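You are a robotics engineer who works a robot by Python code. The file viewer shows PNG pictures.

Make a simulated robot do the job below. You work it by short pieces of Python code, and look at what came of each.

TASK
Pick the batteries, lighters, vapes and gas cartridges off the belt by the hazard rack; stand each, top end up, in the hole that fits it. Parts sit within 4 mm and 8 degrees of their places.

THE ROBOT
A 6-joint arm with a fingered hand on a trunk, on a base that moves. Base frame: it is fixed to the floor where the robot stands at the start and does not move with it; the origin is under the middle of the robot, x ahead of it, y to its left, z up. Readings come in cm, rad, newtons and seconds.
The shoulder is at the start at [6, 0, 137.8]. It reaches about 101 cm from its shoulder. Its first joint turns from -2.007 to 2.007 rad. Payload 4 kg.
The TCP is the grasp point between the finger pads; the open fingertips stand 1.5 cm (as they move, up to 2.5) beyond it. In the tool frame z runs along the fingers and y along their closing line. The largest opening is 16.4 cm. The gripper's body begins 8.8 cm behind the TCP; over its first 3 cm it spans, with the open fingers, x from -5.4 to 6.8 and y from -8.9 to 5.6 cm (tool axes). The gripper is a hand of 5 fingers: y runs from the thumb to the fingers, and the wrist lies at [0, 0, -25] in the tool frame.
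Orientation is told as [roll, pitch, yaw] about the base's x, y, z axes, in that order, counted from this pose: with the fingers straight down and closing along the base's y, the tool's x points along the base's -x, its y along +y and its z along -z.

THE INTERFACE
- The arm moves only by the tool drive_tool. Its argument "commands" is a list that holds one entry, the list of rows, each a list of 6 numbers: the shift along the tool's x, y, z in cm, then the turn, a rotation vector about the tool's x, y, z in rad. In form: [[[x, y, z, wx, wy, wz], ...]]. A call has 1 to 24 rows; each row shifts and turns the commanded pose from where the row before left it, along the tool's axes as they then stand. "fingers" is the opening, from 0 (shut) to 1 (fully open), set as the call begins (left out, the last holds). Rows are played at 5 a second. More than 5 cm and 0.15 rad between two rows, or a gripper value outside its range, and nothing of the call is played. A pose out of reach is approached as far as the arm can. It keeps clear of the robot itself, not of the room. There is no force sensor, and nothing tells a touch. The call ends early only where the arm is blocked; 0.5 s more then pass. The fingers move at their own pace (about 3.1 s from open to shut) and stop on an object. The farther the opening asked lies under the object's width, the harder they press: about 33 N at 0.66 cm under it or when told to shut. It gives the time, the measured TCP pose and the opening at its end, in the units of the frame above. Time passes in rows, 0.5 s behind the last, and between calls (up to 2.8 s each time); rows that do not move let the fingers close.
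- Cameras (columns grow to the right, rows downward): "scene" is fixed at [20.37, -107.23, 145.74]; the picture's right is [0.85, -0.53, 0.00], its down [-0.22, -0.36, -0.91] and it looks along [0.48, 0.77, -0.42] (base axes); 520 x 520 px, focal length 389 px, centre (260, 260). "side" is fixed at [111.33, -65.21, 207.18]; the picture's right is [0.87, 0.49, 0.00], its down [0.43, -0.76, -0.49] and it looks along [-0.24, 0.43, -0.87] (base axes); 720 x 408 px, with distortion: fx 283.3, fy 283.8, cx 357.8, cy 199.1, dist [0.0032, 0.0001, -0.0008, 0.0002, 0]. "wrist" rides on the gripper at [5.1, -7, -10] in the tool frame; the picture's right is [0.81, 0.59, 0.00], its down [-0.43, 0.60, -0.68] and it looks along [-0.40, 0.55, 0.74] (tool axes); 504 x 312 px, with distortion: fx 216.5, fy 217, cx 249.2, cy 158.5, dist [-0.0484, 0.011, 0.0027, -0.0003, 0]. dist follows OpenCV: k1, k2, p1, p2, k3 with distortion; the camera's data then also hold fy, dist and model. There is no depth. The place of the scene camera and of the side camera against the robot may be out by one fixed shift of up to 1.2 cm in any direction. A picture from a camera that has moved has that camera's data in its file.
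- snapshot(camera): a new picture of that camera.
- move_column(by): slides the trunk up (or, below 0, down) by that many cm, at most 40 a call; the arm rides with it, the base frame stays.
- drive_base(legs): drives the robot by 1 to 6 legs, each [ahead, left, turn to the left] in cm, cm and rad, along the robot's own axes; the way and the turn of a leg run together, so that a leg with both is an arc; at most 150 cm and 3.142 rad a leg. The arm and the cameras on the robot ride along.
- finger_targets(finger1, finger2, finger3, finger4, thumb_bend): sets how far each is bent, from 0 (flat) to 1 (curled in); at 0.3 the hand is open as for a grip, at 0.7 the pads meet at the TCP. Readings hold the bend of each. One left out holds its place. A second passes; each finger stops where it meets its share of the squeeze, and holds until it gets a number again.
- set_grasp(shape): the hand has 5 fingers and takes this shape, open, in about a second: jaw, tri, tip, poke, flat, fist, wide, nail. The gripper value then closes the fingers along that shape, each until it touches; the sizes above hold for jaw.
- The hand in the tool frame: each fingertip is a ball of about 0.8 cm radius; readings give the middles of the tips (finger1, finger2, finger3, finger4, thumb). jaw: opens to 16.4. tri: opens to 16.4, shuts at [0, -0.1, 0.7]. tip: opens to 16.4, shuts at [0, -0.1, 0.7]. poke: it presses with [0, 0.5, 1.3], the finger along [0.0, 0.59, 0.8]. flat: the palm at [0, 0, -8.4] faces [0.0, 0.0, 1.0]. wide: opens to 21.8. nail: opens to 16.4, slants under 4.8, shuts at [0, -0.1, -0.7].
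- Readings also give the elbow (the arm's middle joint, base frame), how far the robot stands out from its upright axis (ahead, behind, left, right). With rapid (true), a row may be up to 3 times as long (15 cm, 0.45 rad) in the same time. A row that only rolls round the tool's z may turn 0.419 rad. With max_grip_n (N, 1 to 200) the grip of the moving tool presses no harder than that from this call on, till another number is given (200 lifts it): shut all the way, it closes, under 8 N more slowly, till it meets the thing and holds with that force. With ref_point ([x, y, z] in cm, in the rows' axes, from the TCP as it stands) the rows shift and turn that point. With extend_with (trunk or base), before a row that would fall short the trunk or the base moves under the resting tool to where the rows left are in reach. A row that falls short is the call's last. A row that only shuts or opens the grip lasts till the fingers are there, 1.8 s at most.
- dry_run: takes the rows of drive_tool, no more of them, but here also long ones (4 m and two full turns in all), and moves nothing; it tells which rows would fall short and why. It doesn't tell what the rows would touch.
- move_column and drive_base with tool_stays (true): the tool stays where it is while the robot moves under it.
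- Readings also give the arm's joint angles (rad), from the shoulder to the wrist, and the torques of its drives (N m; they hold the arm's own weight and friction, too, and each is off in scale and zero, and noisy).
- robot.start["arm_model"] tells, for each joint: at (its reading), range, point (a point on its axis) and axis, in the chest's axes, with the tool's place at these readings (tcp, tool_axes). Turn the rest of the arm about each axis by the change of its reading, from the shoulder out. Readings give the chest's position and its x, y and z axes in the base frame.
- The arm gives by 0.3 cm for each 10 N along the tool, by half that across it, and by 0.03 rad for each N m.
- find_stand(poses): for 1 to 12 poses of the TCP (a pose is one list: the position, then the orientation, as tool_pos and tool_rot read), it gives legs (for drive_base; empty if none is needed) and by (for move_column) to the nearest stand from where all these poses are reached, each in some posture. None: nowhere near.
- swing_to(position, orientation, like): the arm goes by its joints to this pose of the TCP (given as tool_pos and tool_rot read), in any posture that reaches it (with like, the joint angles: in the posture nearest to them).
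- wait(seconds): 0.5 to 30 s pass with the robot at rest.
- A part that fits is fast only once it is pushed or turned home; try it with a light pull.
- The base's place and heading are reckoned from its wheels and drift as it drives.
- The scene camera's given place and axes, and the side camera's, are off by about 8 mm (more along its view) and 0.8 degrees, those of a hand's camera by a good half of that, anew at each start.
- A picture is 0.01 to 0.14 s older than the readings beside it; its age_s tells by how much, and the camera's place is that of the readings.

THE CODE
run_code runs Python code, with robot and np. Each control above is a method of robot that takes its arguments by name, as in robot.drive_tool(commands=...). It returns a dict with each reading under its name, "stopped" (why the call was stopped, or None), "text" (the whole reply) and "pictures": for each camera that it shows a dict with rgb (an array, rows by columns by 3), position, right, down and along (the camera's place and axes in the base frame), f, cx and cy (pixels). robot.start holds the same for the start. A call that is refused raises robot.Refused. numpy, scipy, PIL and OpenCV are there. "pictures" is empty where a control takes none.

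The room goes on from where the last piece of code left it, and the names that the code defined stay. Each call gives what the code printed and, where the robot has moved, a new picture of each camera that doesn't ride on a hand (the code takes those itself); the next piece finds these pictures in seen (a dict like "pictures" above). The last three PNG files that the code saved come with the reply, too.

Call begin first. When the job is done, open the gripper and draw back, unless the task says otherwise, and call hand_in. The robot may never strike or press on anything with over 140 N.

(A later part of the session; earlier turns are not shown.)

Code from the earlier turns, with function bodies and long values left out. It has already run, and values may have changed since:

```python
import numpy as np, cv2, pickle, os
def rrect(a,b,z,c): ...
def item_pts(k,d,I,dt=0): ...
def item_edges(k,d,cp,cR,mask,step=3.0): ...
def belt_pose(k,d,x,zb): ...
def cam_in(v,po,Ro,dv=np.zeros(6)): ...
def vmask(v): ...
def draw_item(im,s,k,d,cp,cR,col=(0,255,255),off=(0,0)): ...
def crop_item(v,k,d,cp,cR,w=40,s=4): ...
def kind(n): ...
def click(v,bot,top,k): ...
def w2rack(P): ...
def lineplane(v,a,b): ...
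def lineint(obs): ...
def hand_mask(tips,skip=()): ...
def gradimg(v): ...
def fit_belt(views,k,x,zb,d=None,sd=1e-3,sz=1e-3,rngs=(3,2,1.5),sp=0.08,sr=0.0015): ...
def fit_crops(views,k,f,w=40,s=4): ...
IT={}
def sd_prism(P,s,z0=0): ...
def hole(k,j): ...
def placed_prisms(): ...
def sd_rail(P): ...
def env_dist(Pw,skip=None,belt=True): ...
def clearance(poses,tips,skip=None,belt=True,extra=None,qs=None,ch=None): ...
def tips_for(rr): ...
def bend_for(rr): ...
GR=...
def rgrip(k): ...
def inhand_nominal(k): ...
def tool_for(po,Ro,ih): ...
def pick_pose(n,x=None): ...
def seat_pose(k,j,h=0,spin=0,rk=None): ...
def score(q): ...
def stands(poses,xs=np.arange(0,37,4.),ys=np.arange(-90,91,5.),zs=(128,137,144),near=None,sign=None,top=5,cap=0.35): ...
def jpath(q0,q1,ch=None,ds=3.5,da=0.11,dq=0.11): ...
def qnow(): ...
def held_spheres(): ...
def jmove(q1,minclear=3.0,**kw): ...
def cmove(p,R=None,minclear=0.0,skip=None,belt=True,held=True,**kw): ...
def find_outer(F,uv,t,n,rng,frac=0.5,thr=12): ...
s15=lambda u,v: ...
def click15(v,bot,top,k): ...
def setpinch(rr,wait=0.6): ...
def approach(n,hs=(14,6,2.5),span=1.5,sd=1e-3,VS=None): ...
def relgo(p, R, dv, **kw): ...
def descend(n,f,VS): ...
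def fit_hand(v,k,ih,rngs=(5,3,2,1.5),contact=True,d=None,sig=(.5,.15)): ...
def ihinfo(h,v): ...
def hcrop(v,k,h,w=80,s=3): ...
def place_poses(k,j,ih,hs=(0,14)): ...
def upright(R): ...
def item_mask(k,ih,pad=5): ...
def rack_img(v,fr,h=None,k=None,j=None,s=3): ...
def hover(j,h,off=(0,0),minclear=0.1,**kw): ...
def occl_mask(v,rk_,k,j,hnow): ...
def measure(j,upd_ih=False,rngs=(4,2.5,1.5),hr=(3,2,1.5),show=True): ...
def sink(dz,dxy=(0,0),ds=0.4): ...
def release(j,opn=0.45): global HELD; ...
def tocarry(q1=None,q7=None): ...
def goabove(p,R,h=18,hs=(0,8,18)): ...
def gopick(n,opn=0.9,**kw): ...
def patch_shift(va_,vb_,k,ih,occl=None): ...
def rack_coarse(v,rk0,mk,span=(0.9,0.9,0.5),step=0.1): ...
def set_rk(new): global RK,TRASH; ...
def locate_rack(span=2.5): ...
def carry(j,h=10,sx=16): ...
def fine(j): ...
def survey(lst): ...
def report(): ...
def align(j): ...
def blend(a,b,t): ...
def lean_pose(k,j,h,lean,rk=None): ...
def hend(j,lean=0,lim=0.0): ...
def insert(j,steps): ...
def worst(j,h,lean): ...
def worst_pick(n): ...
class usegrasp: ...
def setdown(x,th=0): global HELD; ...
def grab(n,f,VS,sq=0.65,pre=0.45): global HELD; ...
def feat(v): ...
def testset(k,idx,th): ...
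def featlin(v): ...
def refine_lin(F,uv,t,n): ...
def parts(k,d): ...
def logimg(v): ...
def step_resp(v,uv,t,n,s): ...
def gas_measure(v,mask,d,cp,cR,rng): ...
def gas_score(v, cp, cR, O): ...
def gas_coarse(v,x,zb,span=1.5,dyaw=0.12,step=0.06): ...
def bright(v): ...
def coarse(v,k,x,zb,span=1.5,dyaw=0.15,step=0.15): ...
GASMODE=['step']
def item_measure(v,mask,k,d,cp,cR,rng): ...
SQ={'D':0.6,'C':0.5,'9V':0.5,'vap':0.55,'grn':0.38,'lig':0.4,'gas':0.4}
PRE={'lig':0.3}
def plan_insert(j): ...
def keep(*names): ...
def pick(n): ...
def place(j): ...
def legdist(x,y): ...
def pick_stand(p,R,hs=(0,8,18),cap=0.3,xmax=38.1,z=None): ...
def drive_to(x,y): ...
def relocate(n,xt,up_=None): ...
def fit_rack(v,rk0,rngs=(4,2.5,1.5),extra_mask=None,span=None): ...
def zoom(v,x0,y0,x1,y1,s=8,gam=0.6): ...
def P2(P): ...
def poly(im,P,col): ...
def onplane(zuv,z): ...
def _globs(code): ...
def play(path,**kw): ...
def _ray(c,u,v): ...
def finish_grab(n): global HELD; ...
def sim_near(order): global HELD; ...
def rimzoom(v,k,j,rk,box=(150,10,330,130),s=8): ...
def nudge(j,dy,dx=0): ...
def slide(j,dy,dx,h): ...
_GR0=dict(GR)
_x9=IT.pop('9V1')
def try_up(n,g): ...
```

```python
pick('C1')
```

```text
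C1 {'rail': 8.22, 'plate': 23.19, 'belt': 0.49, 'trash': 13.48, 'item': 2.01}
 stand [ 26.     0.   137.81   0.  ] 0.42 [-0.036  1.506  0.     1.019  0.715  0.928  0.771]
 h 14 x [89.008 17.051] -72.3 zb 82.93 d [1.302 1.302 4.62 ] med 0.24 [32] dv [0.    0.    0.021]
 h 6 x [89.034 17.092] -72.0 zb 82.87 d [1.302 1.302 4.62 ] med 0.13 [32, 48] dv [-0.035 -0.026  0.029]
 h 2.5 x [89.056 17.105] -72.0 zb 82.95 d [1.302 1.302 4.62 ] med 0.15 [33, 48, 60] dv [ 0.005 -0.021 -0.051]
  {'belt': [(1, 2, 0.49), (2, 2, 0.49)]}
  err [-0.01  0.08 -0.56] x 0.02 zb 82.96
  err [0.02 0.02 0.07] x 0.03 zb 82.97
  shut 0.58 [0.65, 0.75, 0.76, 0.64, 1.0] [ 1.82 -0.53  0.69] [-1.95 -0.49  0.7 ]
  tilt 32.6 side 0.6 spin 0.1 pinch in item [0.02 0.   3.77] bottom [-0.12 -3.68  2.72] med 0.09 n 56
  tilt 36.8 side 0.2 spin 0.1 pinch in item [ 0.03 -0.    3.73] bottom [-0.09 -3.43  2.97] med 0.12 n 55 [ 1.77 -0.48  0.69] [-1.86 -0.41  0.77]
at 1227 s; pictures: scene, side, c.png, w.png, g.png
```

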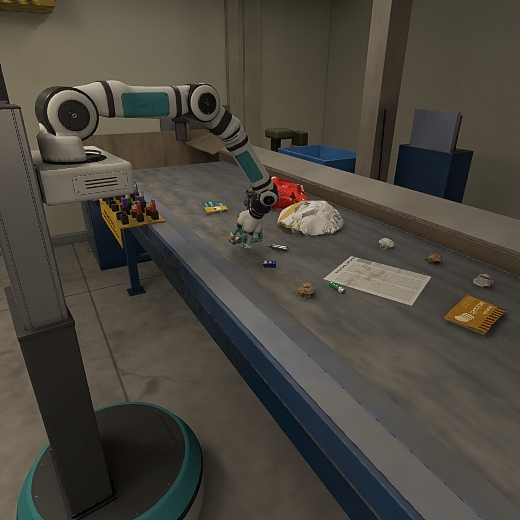

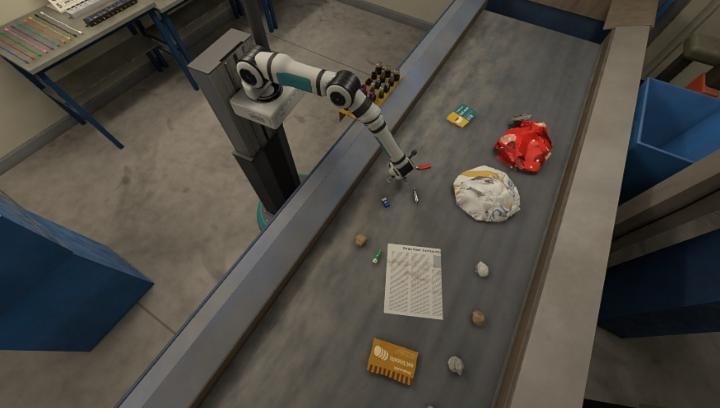

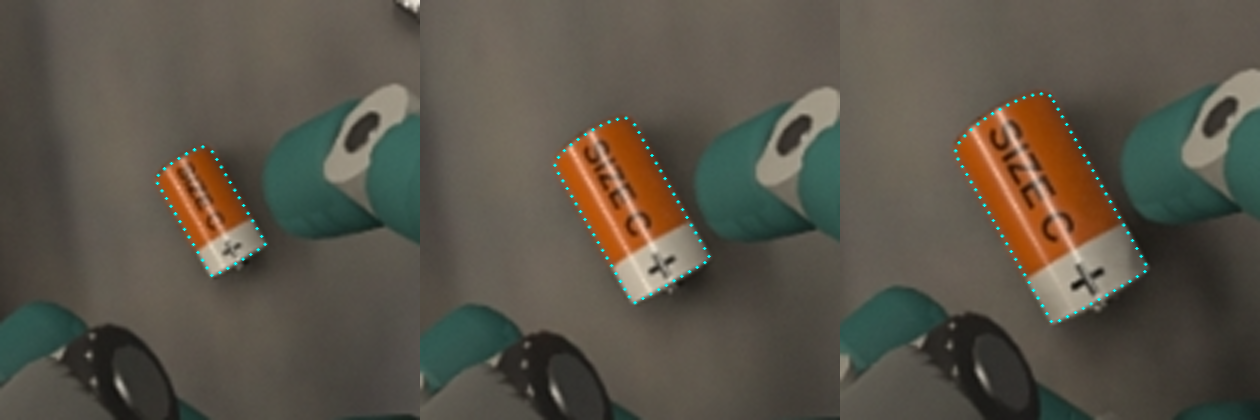

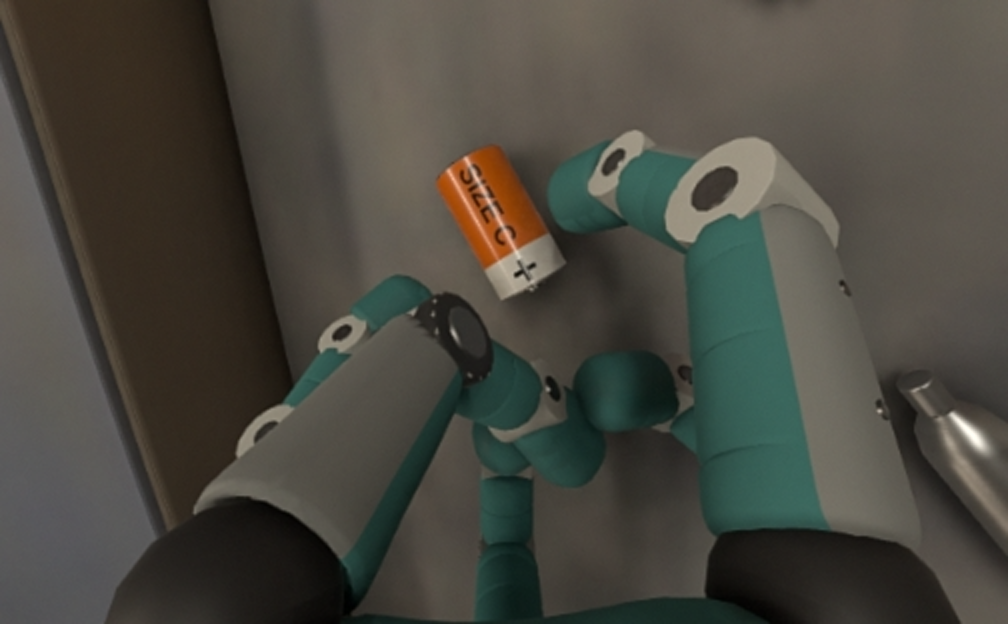

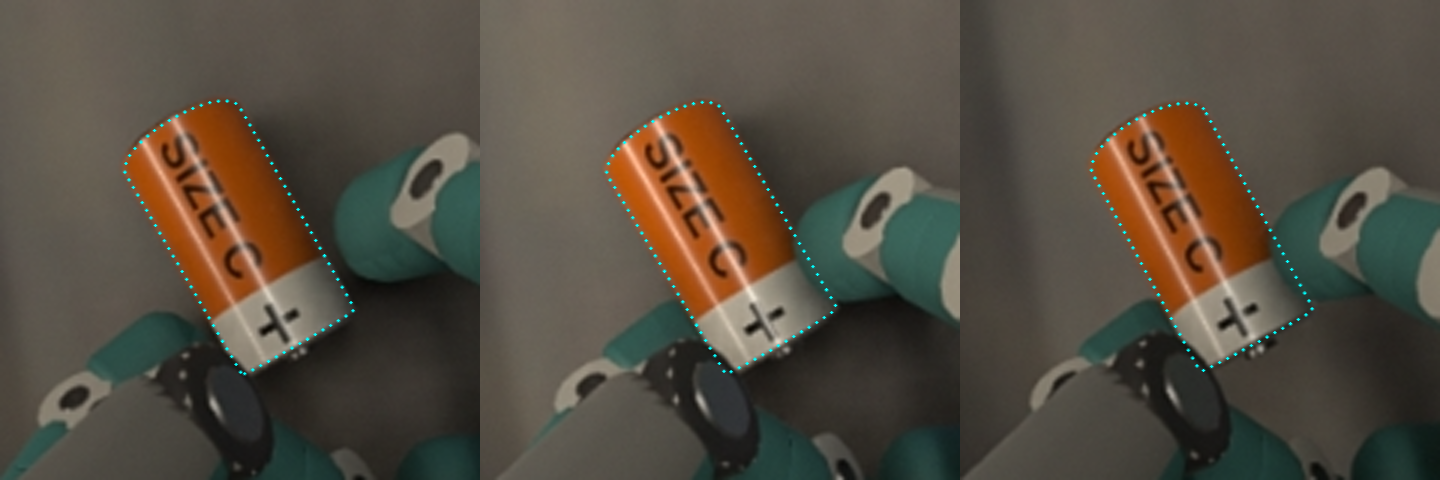

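```python
ok=place(0);print(ok)
```

```text
rack at [-0.018 -0.377 -0.027  0.    -0.001 -0.001] n 376 inl 0.95 sc 5.0
 carry {'rail': 15.66, 'plate': 13.05, 'belt': 93.0, 'sleeve': 10.75, 'placed': 6.8, 'trash': 53.33, 'item': 53.45} [-1.388  0.791  0.     1.688 -1.19   1.033  2.36 ]
  tilt 37.6 side 1.0 spin 0.1 pinch in item [ 0.01 -0.02  3.77] bottom [-0.09 -3.44  3.03] med 0.24 n 55 sd [0.04  0.051 0.11  0.03  0.013] (0.54, 0, -1)
  e0 [ 0.09 -0.15  5.03] slip [-0.01  0.02  0.02] lean [ 0.1 -1.8] spin 0.2 | rack n 125 inl 0.95 sc 4.7 y [-0.07 -0.07  0.04] | tilt 37.6 side -0.5 spin 0.1 pinch in item [ 0.09 -0.03  3.75] bottom [-0.06 -3.43  3.  ] med 0.23 n 54
  e0 [0.03 0.04 3.01] slip [-0.02  0.02  0.02] lean [ 0.3 -1. ] spin -0.2 | rack n 124 inl 0.91 sc 4.8 y [ 0.08 -0.04 -0.05] | tilt 37.3 side -0.5 spin 0.1 pinch in item [ 0.09 -0.02  3.74] bottom [-0.06 -3.44  2.99] med 0.19 n 56
  insert plan [(np.float64(0.35), 0), (np.float64(0.35), 2), (np.float64(0.35), 4), (np.float64(0.35), 5.5)] (np.float64(0.35), 0) [(3, 2, 0.08), (3, 2, 0.29), (3, 2, 0.69), (3, 1, 0.71)]
  e0 [ 0.02 -0.1   1.65] slip [-0.22  0.11  0.1 ] lean [ 3.2 -1.5] spin -0.3 | rack n 118 inl 0.9 sc 4.9 y [-0.1   0.06 -0.04] | tilt 34.4 side -1.1 spin 0.1 pinch in item [ 0.01 -0.01  3.78] bottom [ 0.02 -3.5   2.78] med 0.27 n 24
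  h 1.73 0 patch (0.94, 1, 0) tq -23.09 1.21
  e0 [0.02 0.07 0.48] slip [-0.05  0.04  0.05] lean [ 0.3 -1. ] spin 0.2 | rack n 105 inl 0.97 sc 4.9 y [-0.07  0.01  0.09] | tilt 37.4 side -0.6 spin 0.1 pinch in item [ 0.05 -0.    3.68] bottom [-0.04 -3.42  2.95] med 0.31 n 12
  h 0.35 0 patch (0.98, 0, 0) tq -23.38 1.17
True
at 1249 s; pictures: scene, side, g.png, a.png, i.png
```

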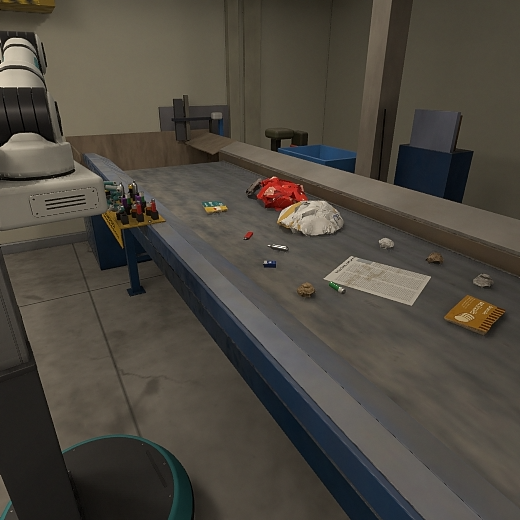

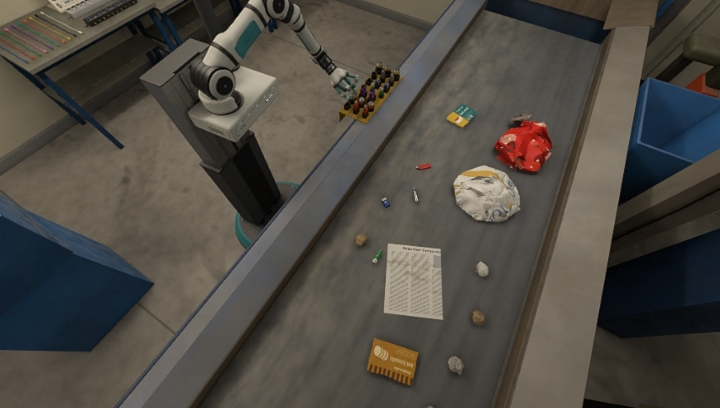

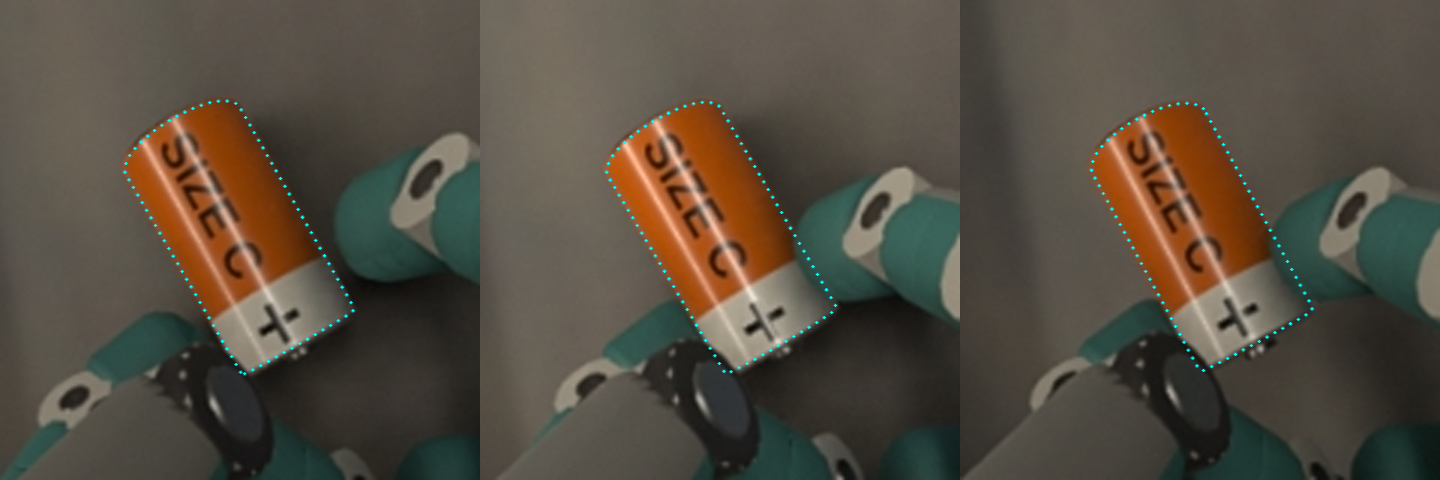

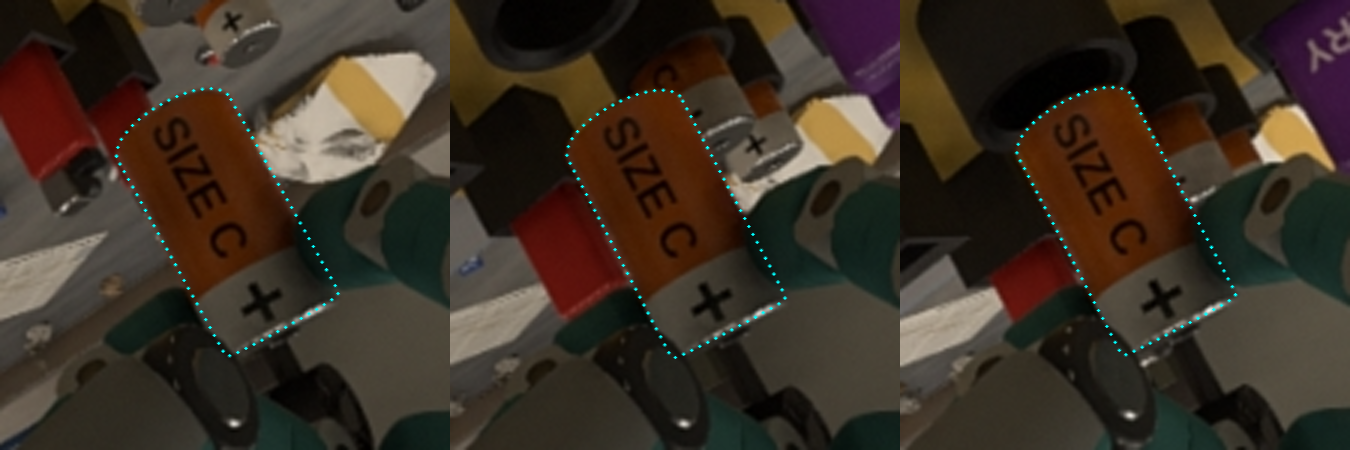

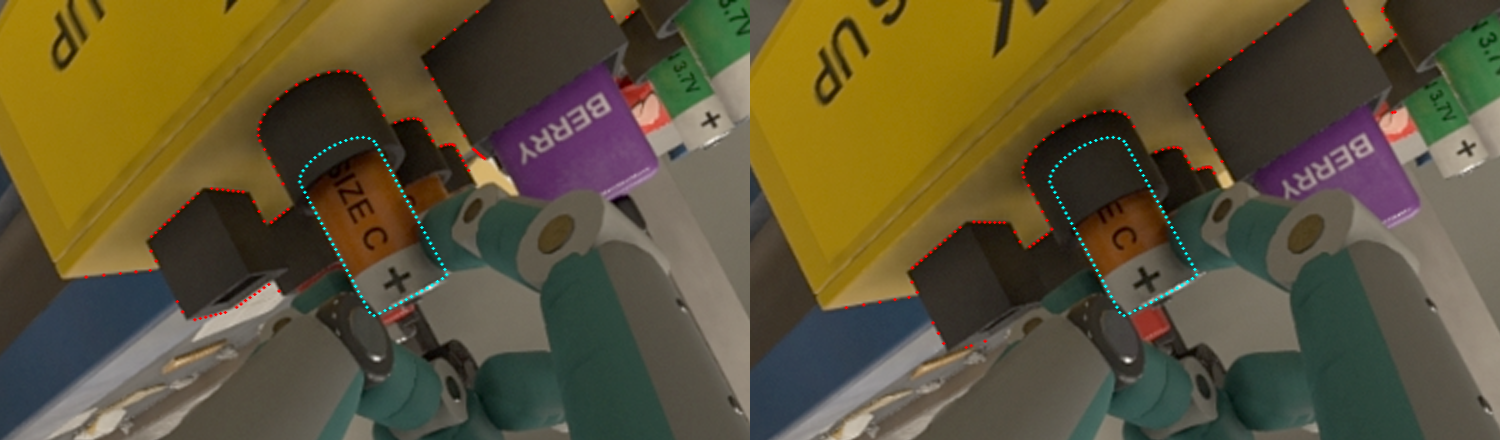

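```python
release(0,opn=0.25)
pick('9V1');keep('r.png','c.png','g.png')
```

```text
open 1250.8 fingers [0.62, 0.75, 0.76, 0.62, 1.0] [[2.32, -0.69, 0.64], [1.58, 2.19, -3.14], [-1.54, 2.08, -3.24], [-2.44, -0.67, 0.7], [0.02, 2.78, -3.98]]
9V1 {'rail': 5.53, 'plate': 22.6, 'belt': 0.42, 'trash': 16.25, 'item': 9.15}
 stand [ 16.   -12.   137.84   0.  ] 0.34 [-0.287  1.449  0.     1.139 -1.089  0.485 -1.2  ]
 h 14 x [90.946 -3.87 ] 140.7 zb 82.98 d [1.258 0.83  4.39 ] med 0.2 [35] dv [-0.    -0.     0.007]
 h 6 x [90.858 -3.887] 140.8 zb 83.05 d [1.258 0.83  4.39 ] med 0.25 [34, 45] dv [ 0.053 -0.    -0.011]
 h 2.5 x [90.834 -3.879] 141.0 zb 82.99 d [1.258 0.83  4.39 ] med 0.27 [34, 45, 59] dv [0.057 0.001 0.042]
  {'belt': [(0, 3, 0.4), (3, 3, 0.4)]}
  err [ 0.04  0.02 -0.7 ] x -0.04 zb 83.0
  err [ 0.02 -0.05  0.11] x 0.03 zb 83.03
  err [-0.07  0.07  0.09] x -0.01 zb 83.02
  err [ 0.06 -0.05 -0.15] x -0.0 zb 83.02
  err [-0.1  -0.01  0.06] x 0.07 zb 83.02
  shut 0.57 [0.65, 0.75, 0.76, 0.64, 1.0] [ 1.81 -0.55  0.73] [-1.85 -0.52  0.6 ]
  tilt 28.9 side 0.1 spin -1.2 pinch in item [0.01 0.16 3.36] bottom [-0.03 -3.39  2.43] med 0.17 n 55
  tilt 31.5 side 0.5 spin -1.2 pinch in item [0.   0.11 3.31] bottom [-0.05 -3.3   2.49] med 0.10 n 53 [ 1.81 -0.55  0.73] [-1.85 -0.52  0.6 ]
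at 1283 s; pictures: scene, side, r.png, c.png, g.png
```

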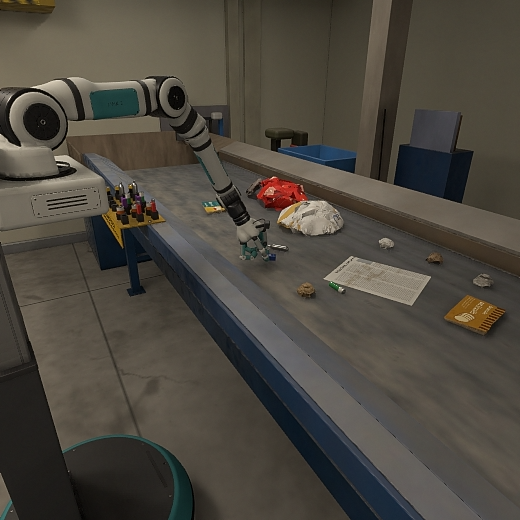

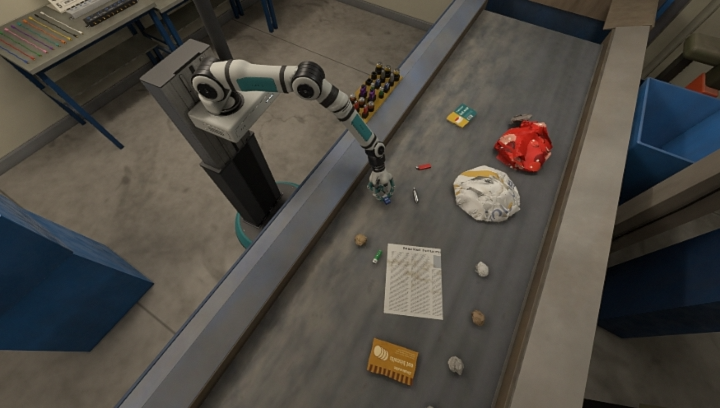

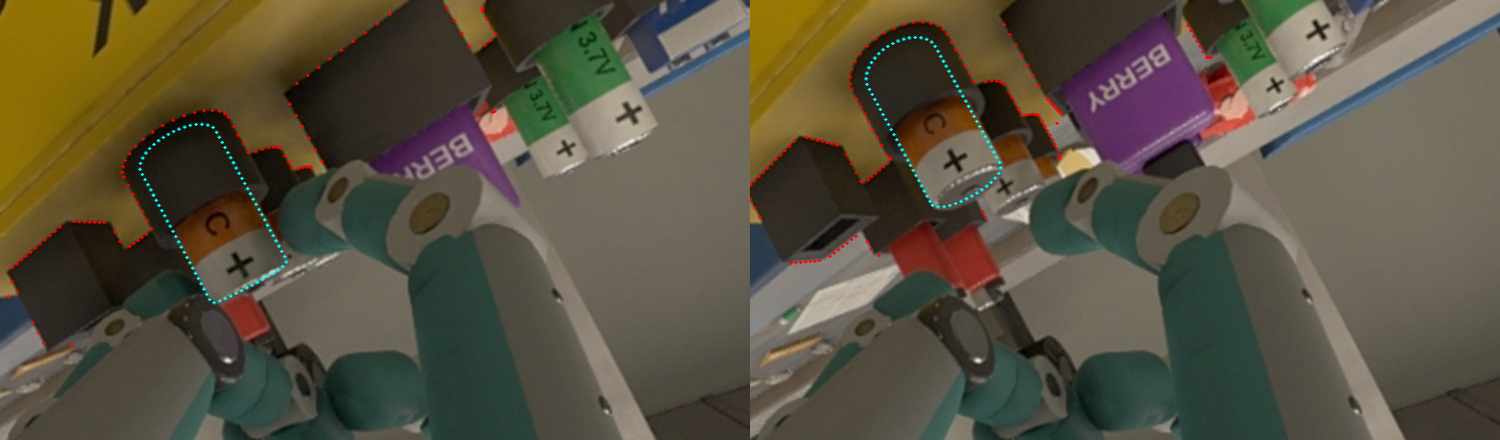

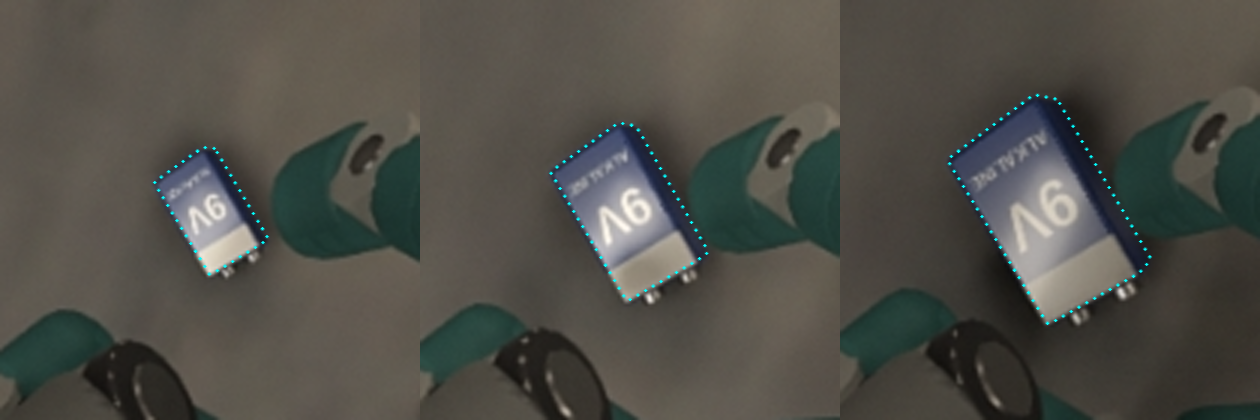

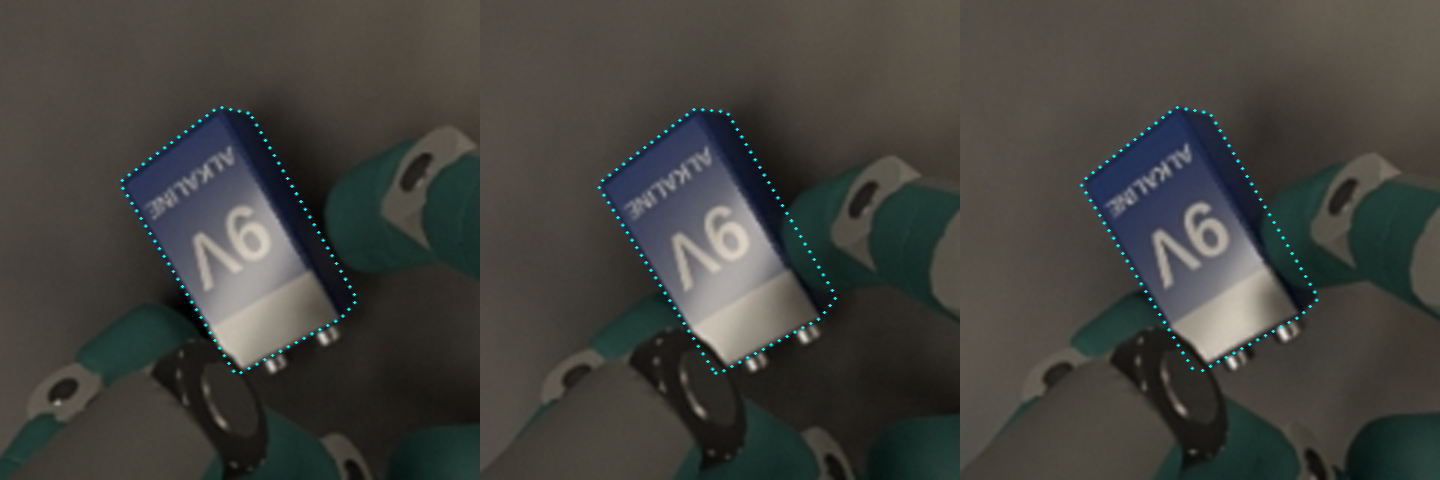

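```python
ok=place(0);print(ok)
```

```text
rack at [ 0.117  0.204  0.019  0.001 -0.001 -0.002] n 469 inl 0.96 sc 5.0
 carry {'rail': 15.69, 'plate': 13.07, 'belt': 93.0, 'sleeve': 10.93, 'placed': 7.77, 'trash': 49.88, 'item': 57.12} [-1.381  0.852  0.     1.642 -1.262  1.1    2.417]
  tilt 32.4 side 1.5 spin -1.5 pinch in item [0.02 0.16 3.36] bottom [-0.12 -3.29  2.6 ] med 0.11 n 54 sd [0.021 0.03  0.041 0.025 0.012] (0.7, -1, 0)
  e0 [0.15 0.14 4.88] slip [-0.1   0.02 -0.01] lean [ 1.8 -0.6] spin 0.1 | rack n 206 inl 0.94 sc 4.7 y [-0.08 -0.1   0.05] | tilt 30.9 side 0.9 spin -1.8 pinch in item [0.04 0.15 3.37] bottom [-0.11 -3.35  2.53] med 0.27 n 51
  e0 [-0.17  0.01  3.1 ] slip [ 0.03 -0.02 -0.  ] lean [-1.1  0.6] spin 1.2 | rack n 193 inl 0.93 sc 4.8 y [ 0.01 -0.04 -0.07] | tilt 33.2 side 2.1 spin -3.0 pinch in item [-0.01  0.11  3.37] bottom [-0.13 -3.29  2.6 ] med 0.19 n 52
  e0 [0.07 0.02 3.06] slip [-0.16  0.05 -0.03] lean [-0.3 -0.7] spin 2.2 | rack n 188 inl 0.94 sc 4.8 y [ 0.05 -0.14 -0.04] | tilt 32.0 side 0.6 spin -3.4 pinch in item [ 0.02 -0.    3.39] bottom [-0.07 -3.41  2.46] med 0.33 n 54
  insert plan [(np.float64(0.45), 0), (np.float64(0.45), 2), (np.float64(0.45), 4), (np.float64(0.45), 5.5)] (np.float64(0.45), 0) [(0, 2, 0.09), (0, 2, 0.3), (3, 3, 0.43), (0, 1, 0.51)]
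  e0 [0.07 0.13 1.63] slip [-0.21 -0.01  0.02] lean [1.8 0.4] spin 0.6 | rack n 180 inl 0.96 sc 4.9 y [-0.05  0.13  0.09] | tilt 29.9 side 1.8 spin -2.2 pinch in item [0.03 0.13 3.45] bottom [-0.14 -3.41  2.39] med 0.18 n 25
  h 1.73 0 patch (0.95, 0, 1) tq -23.98 1.29
  e0 [-0.02 -0.1   0.51] slip [0.04 0.09 0.04] lean [-0.6 -0.9] spin 0.5 | rack n 174 inl 0.96 sc 4.9 y [0.14 0.22 0.02] | tilt 32.6 side 0.6 spin -2.1 pinch in item [-0.05  0.21  3.44] bottom [-0.02 -3.25  2.59] med 0.22 n 10
  h 0.45 0 patch (0.94, 1, 0) tq -22.71 1.41
True
at 1308 s; pictures: scene, side, g.png, a.png, i.png
```

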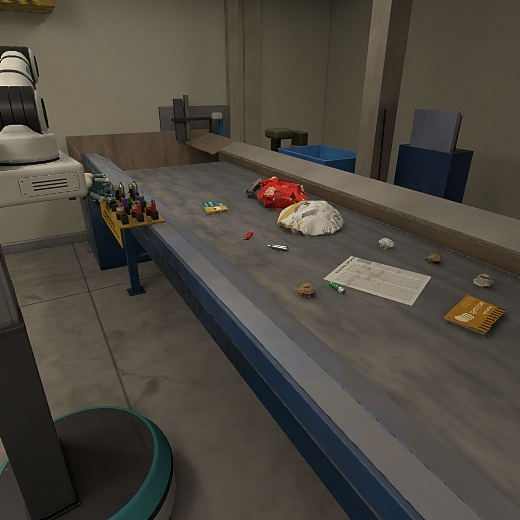

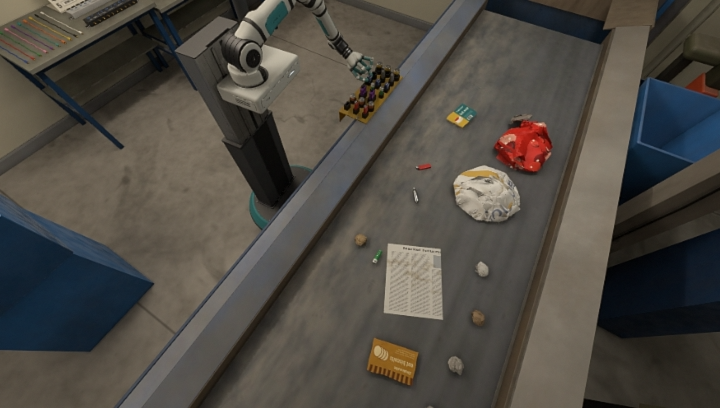

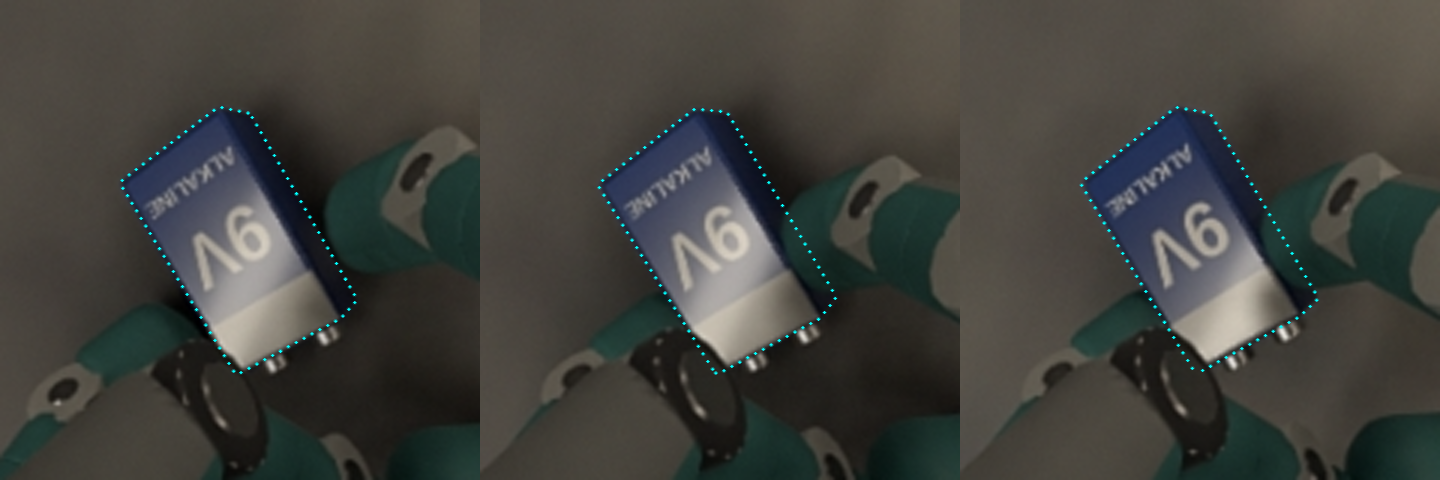

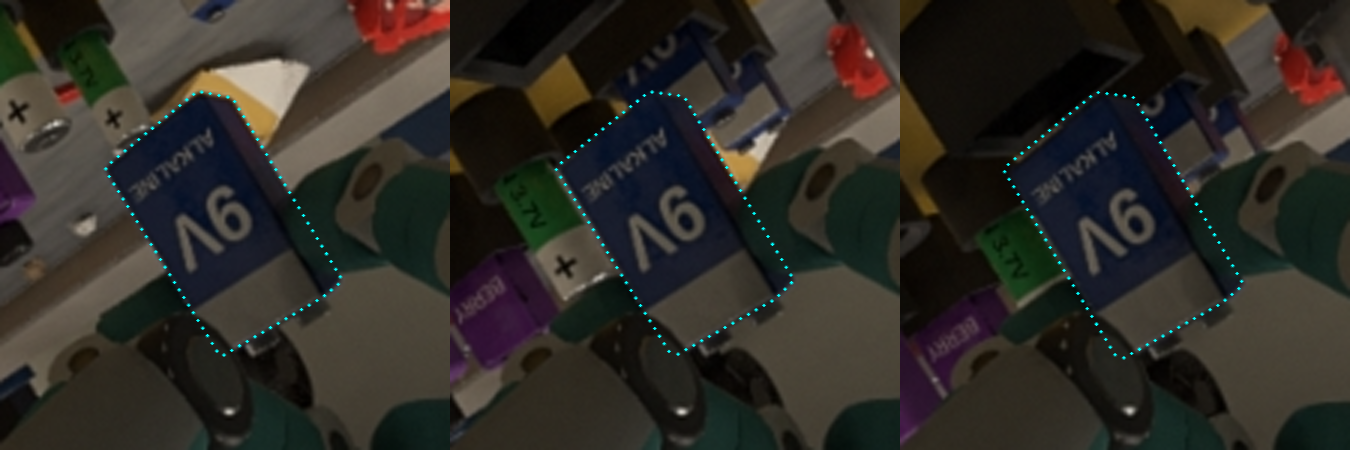

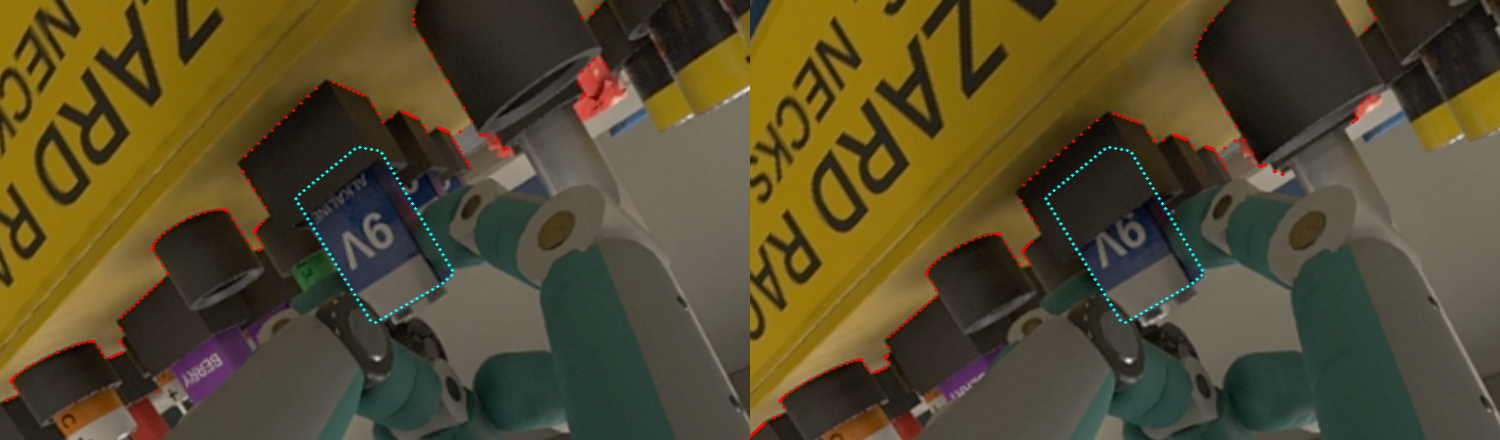

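```python
release(0,opn=0.25)
GASMODE[0]='step'
_p,_R=pick_pose('grn2')[:2]
goabove(_p,_R);setpinch(rgrip('grn')+0.9,wait=0)
_f,_VS=approach('grn2',span=2.5);print(worst_pick('grn2'));keep('r.png','c.png','w.png')
```

```text
open 1309.1 fingers [0.62, 0.75, 0.76, 0.62, 1.0] [[2.35, -0.79, 0.67], [1.58, 2.19, -3.14], [-1.54, 2.08, -3.24], [-2.29, -0.88, 0.6], [0.02, 2.78, -3.98]]
 stand [ 38.    -9.   137.78   0.  ] 0.38 [0.614 1.507 0.    0.981 0.527 0.968 0.71 ]
 h 14 x [ 97.707 -31.114] -95.6 zb 83.0 d [0.907 0.907 6.205] med 0.15 [34] dv [-0.  0.  0.]
 h 6 x [ 97.771 -31.093] -95.7 zb 83.02 d [0.907 0.907 6.205] med 0.1 [34, 55] dv [-0.044 -0.014  0.001]
 h 2.5 x [ 97.788 -31.142] -95.7 zb 83.05 d [0.907 0.907 6.205] med 0.09 [35, 55, 66] dv [-0.014  0.064 -0.005]
{'belt': [(0, 3, 0.37), (3, 3, 0.37)]}
at 1333 s; pictures: scene, side, r.png, c.png, w.png
```

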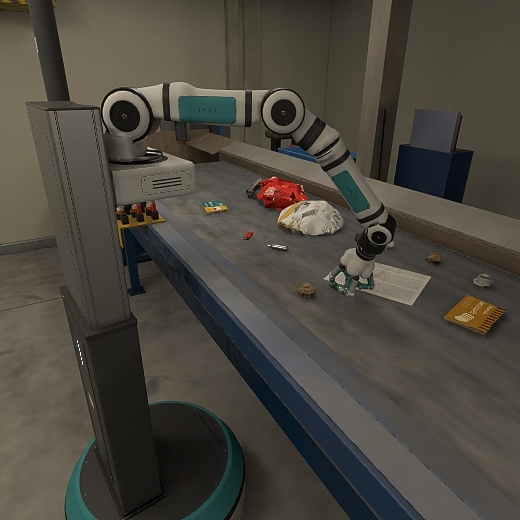

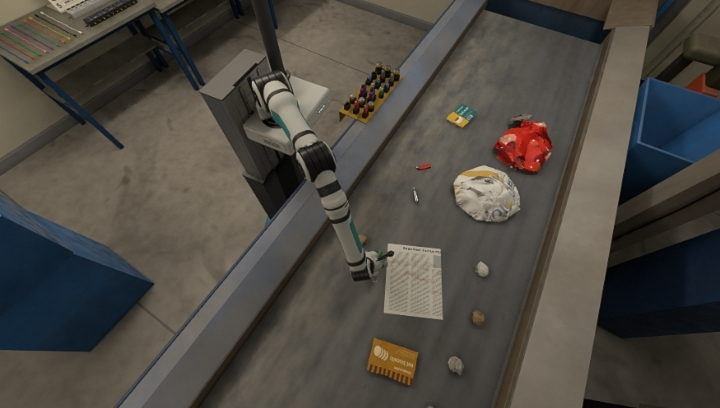

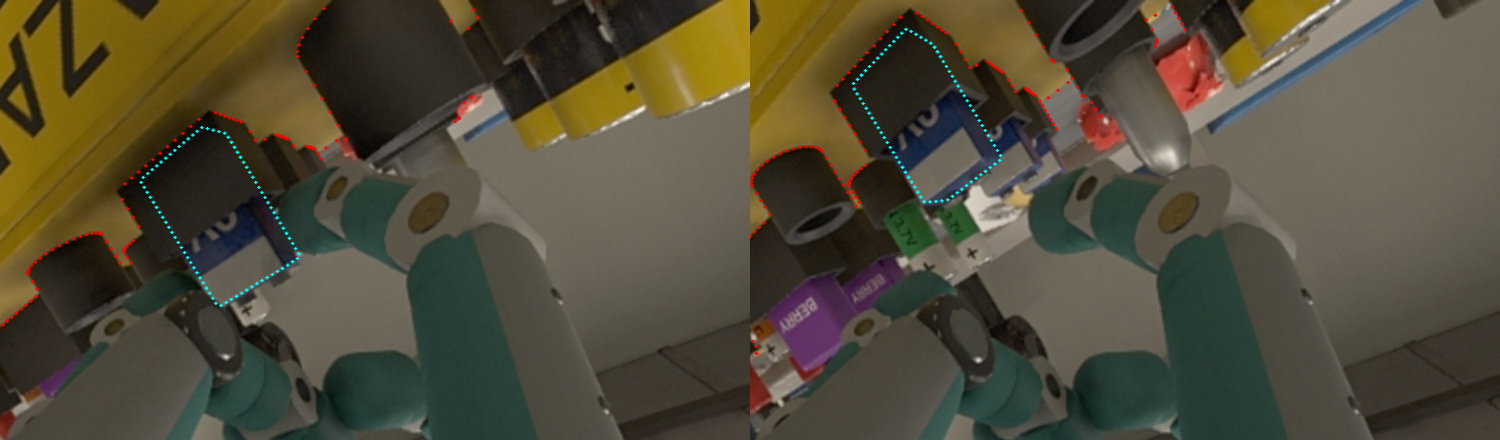

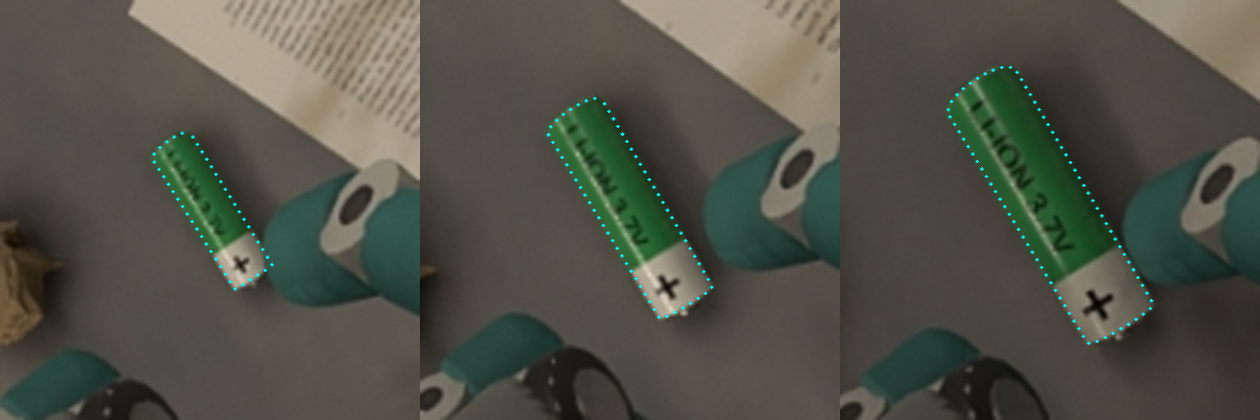

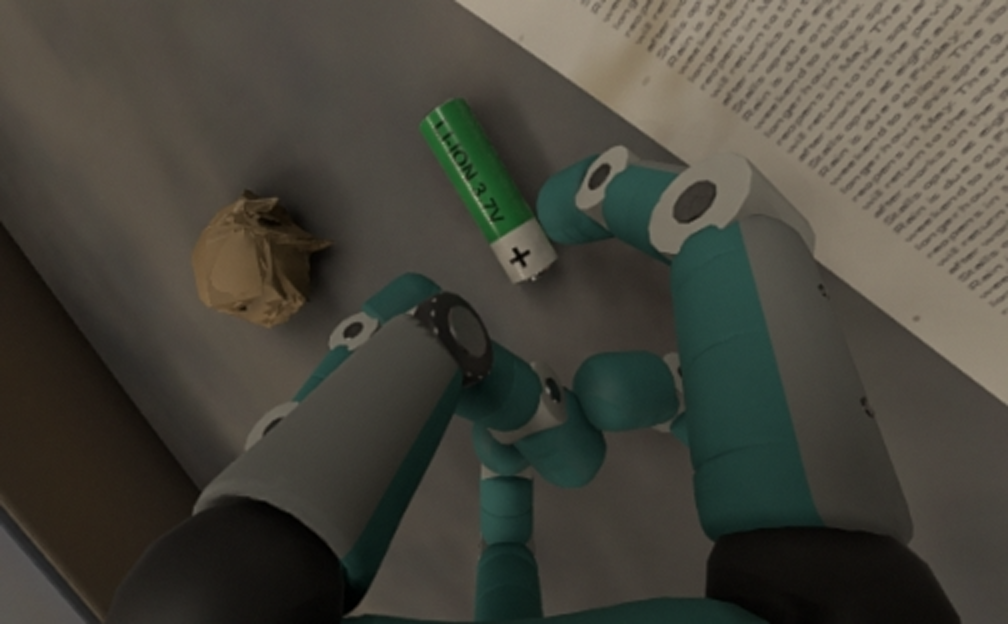

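```python
grab('grn2',_f,_VS,sq=SQ['grn'],pre=PRE.get('grn',0.45))
```

```text
err [ 0.1  -0.05 -0.52] x 0.1 zb 83.04
  err [ 0.02 -0.14 -0.02] x 0.04 zb 83.05
  shut 0.53 [0.66, 0.75, 0.76, 0.66, 1.0] [ 1.49 -0.39  0.69] [-1.39 -0.4   0.69]
  tilt 30.4 side 1.2 spin -0.2 pinch in item [-0.02  0.01  5.05] bottom [-0.04 -4.74  3.26] med 0.11 n 62
  tilt 34.0 side -0.4 spin -0.2 pinch in item [-0.02  0.01  4.99] bottom [ 0.1  -4.52  3.52] med 0.14 n 67 [ 1.48 -0.38  0.75] [-1.39 -0.4   0.69]
at 1340 s; pictures: scene, side, g.png
```

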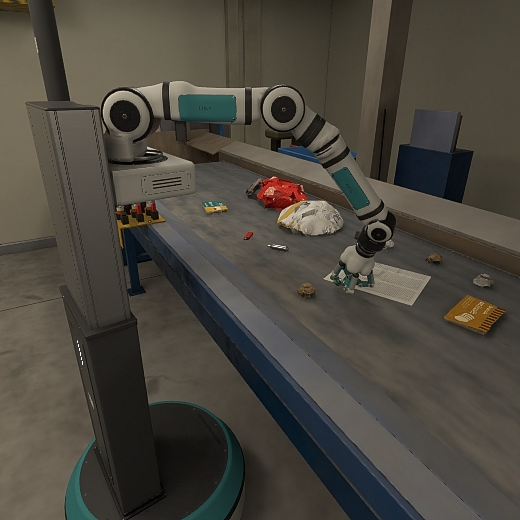

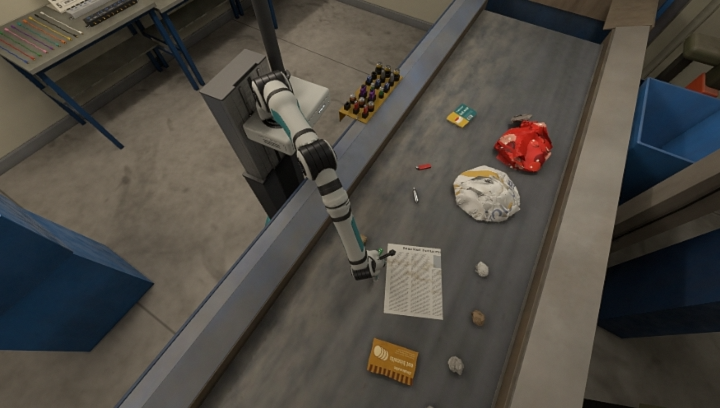

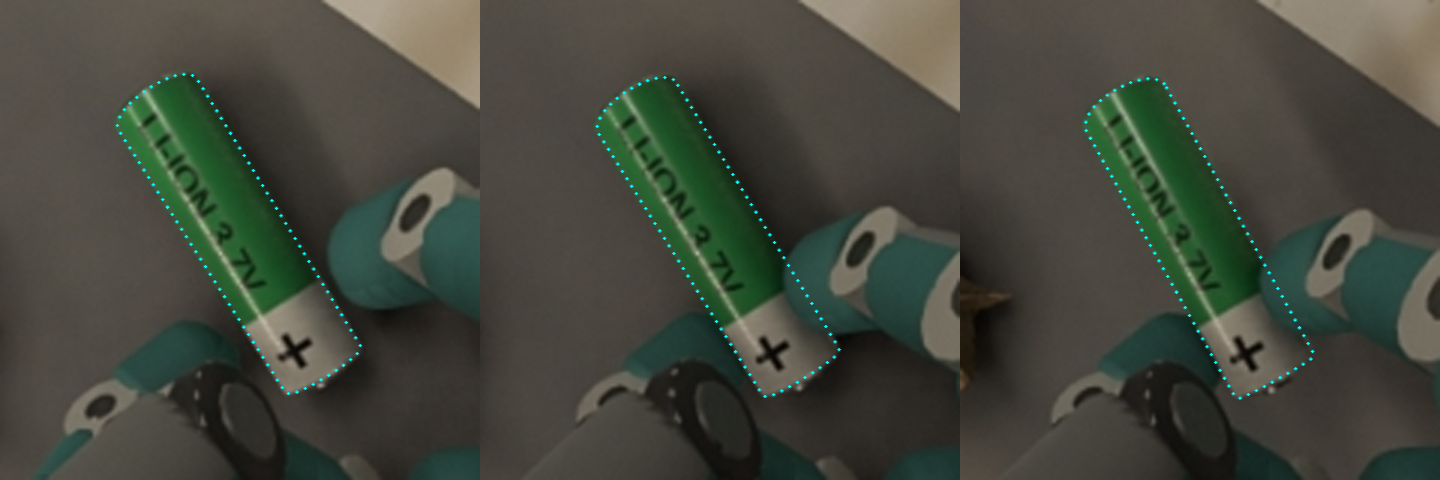

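```python
ok=place(0);print(ok)
```

```text
rack at [ 0.342 -0.107  0.15   0.001 -0.001 -0.004] n 474 inl 0.93 sc 5.0
 carry {'rail': 15.89, 'plate': 13.25, 'belt': 93.0, 'sleeve': 10.95, 'placed': 7.07, 'trash': 51.82, 'item': 56.25} [-1.36   0.805  0.     1.658 -1.23   1.068  2.347]
  tilt 33.0 side -1.3 spin -0.2 pinch in item [-0.18  0.02  4.97] bottom [ 0.23 -4.55  3.39] med 0.20 n 66 sd [0.023 0.024 0.045 0.013 0.008] (0.45, 1, -1)
  e0 [ 0.22 -0.09  4.84] slip [-0.04  0.03  0.  ] lean [ 0.4 -0.4] spin 0.1 | rack n 172 inl 0.91 sc 4.8 y [-0.    0.03 -0.01] | tilt 32.5 side -2.1 spin -0.2 pinch in item [-0.15  0.01  4.97] bottom [ 0.27 -4.57  3.36] med 0.19 n 67
  e0 [-0.04 -0.06  3.09] slip [0.04 0.   0.02] lean [-0.2  0.1] spin 0.1 | rack n 163 inl 0.92 sc 4.8 y [-0.08  0.09 -0.09] | tilt 33.2 side -1.6 spin -0.2 pinch in item [-0.16  0.02  4.95] bottom [ 0.25 -4.52  3.4 ] med 0.21 n 62
  insert plan [(np.float64(0.25), 0), (np.float64(0.25), 2), (np.float64(0.25), 4), (np.float64(0.25), 5.5)] (0.35, 0) [(0, 2, 0.45), (0, 1, 0.74), (0, 2, 0.87), (0, 1, 1.36)]
  e0 [-0.01  0.05  1.68] slip [-0.16  0.31  0.03] lean [-1.2 -4.3] spin -0.3 | rack n 165 inl 0.92 sc 4.9 y [ 0.06 -0.03  0.07] | tilt 34.1 side -5.6 spin -0.1 pinch in item [-0.07  0.01  5.17] bottom [ 0.55 -4.61  3.23] med 0.88 n 15
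  h 1.73 0 patch (0.38, 8, 2) tq -23.3 1.11
CHECK: may be caught
False
at 1364 s; pictures: scene, side, g.png, a.png, i.png
```

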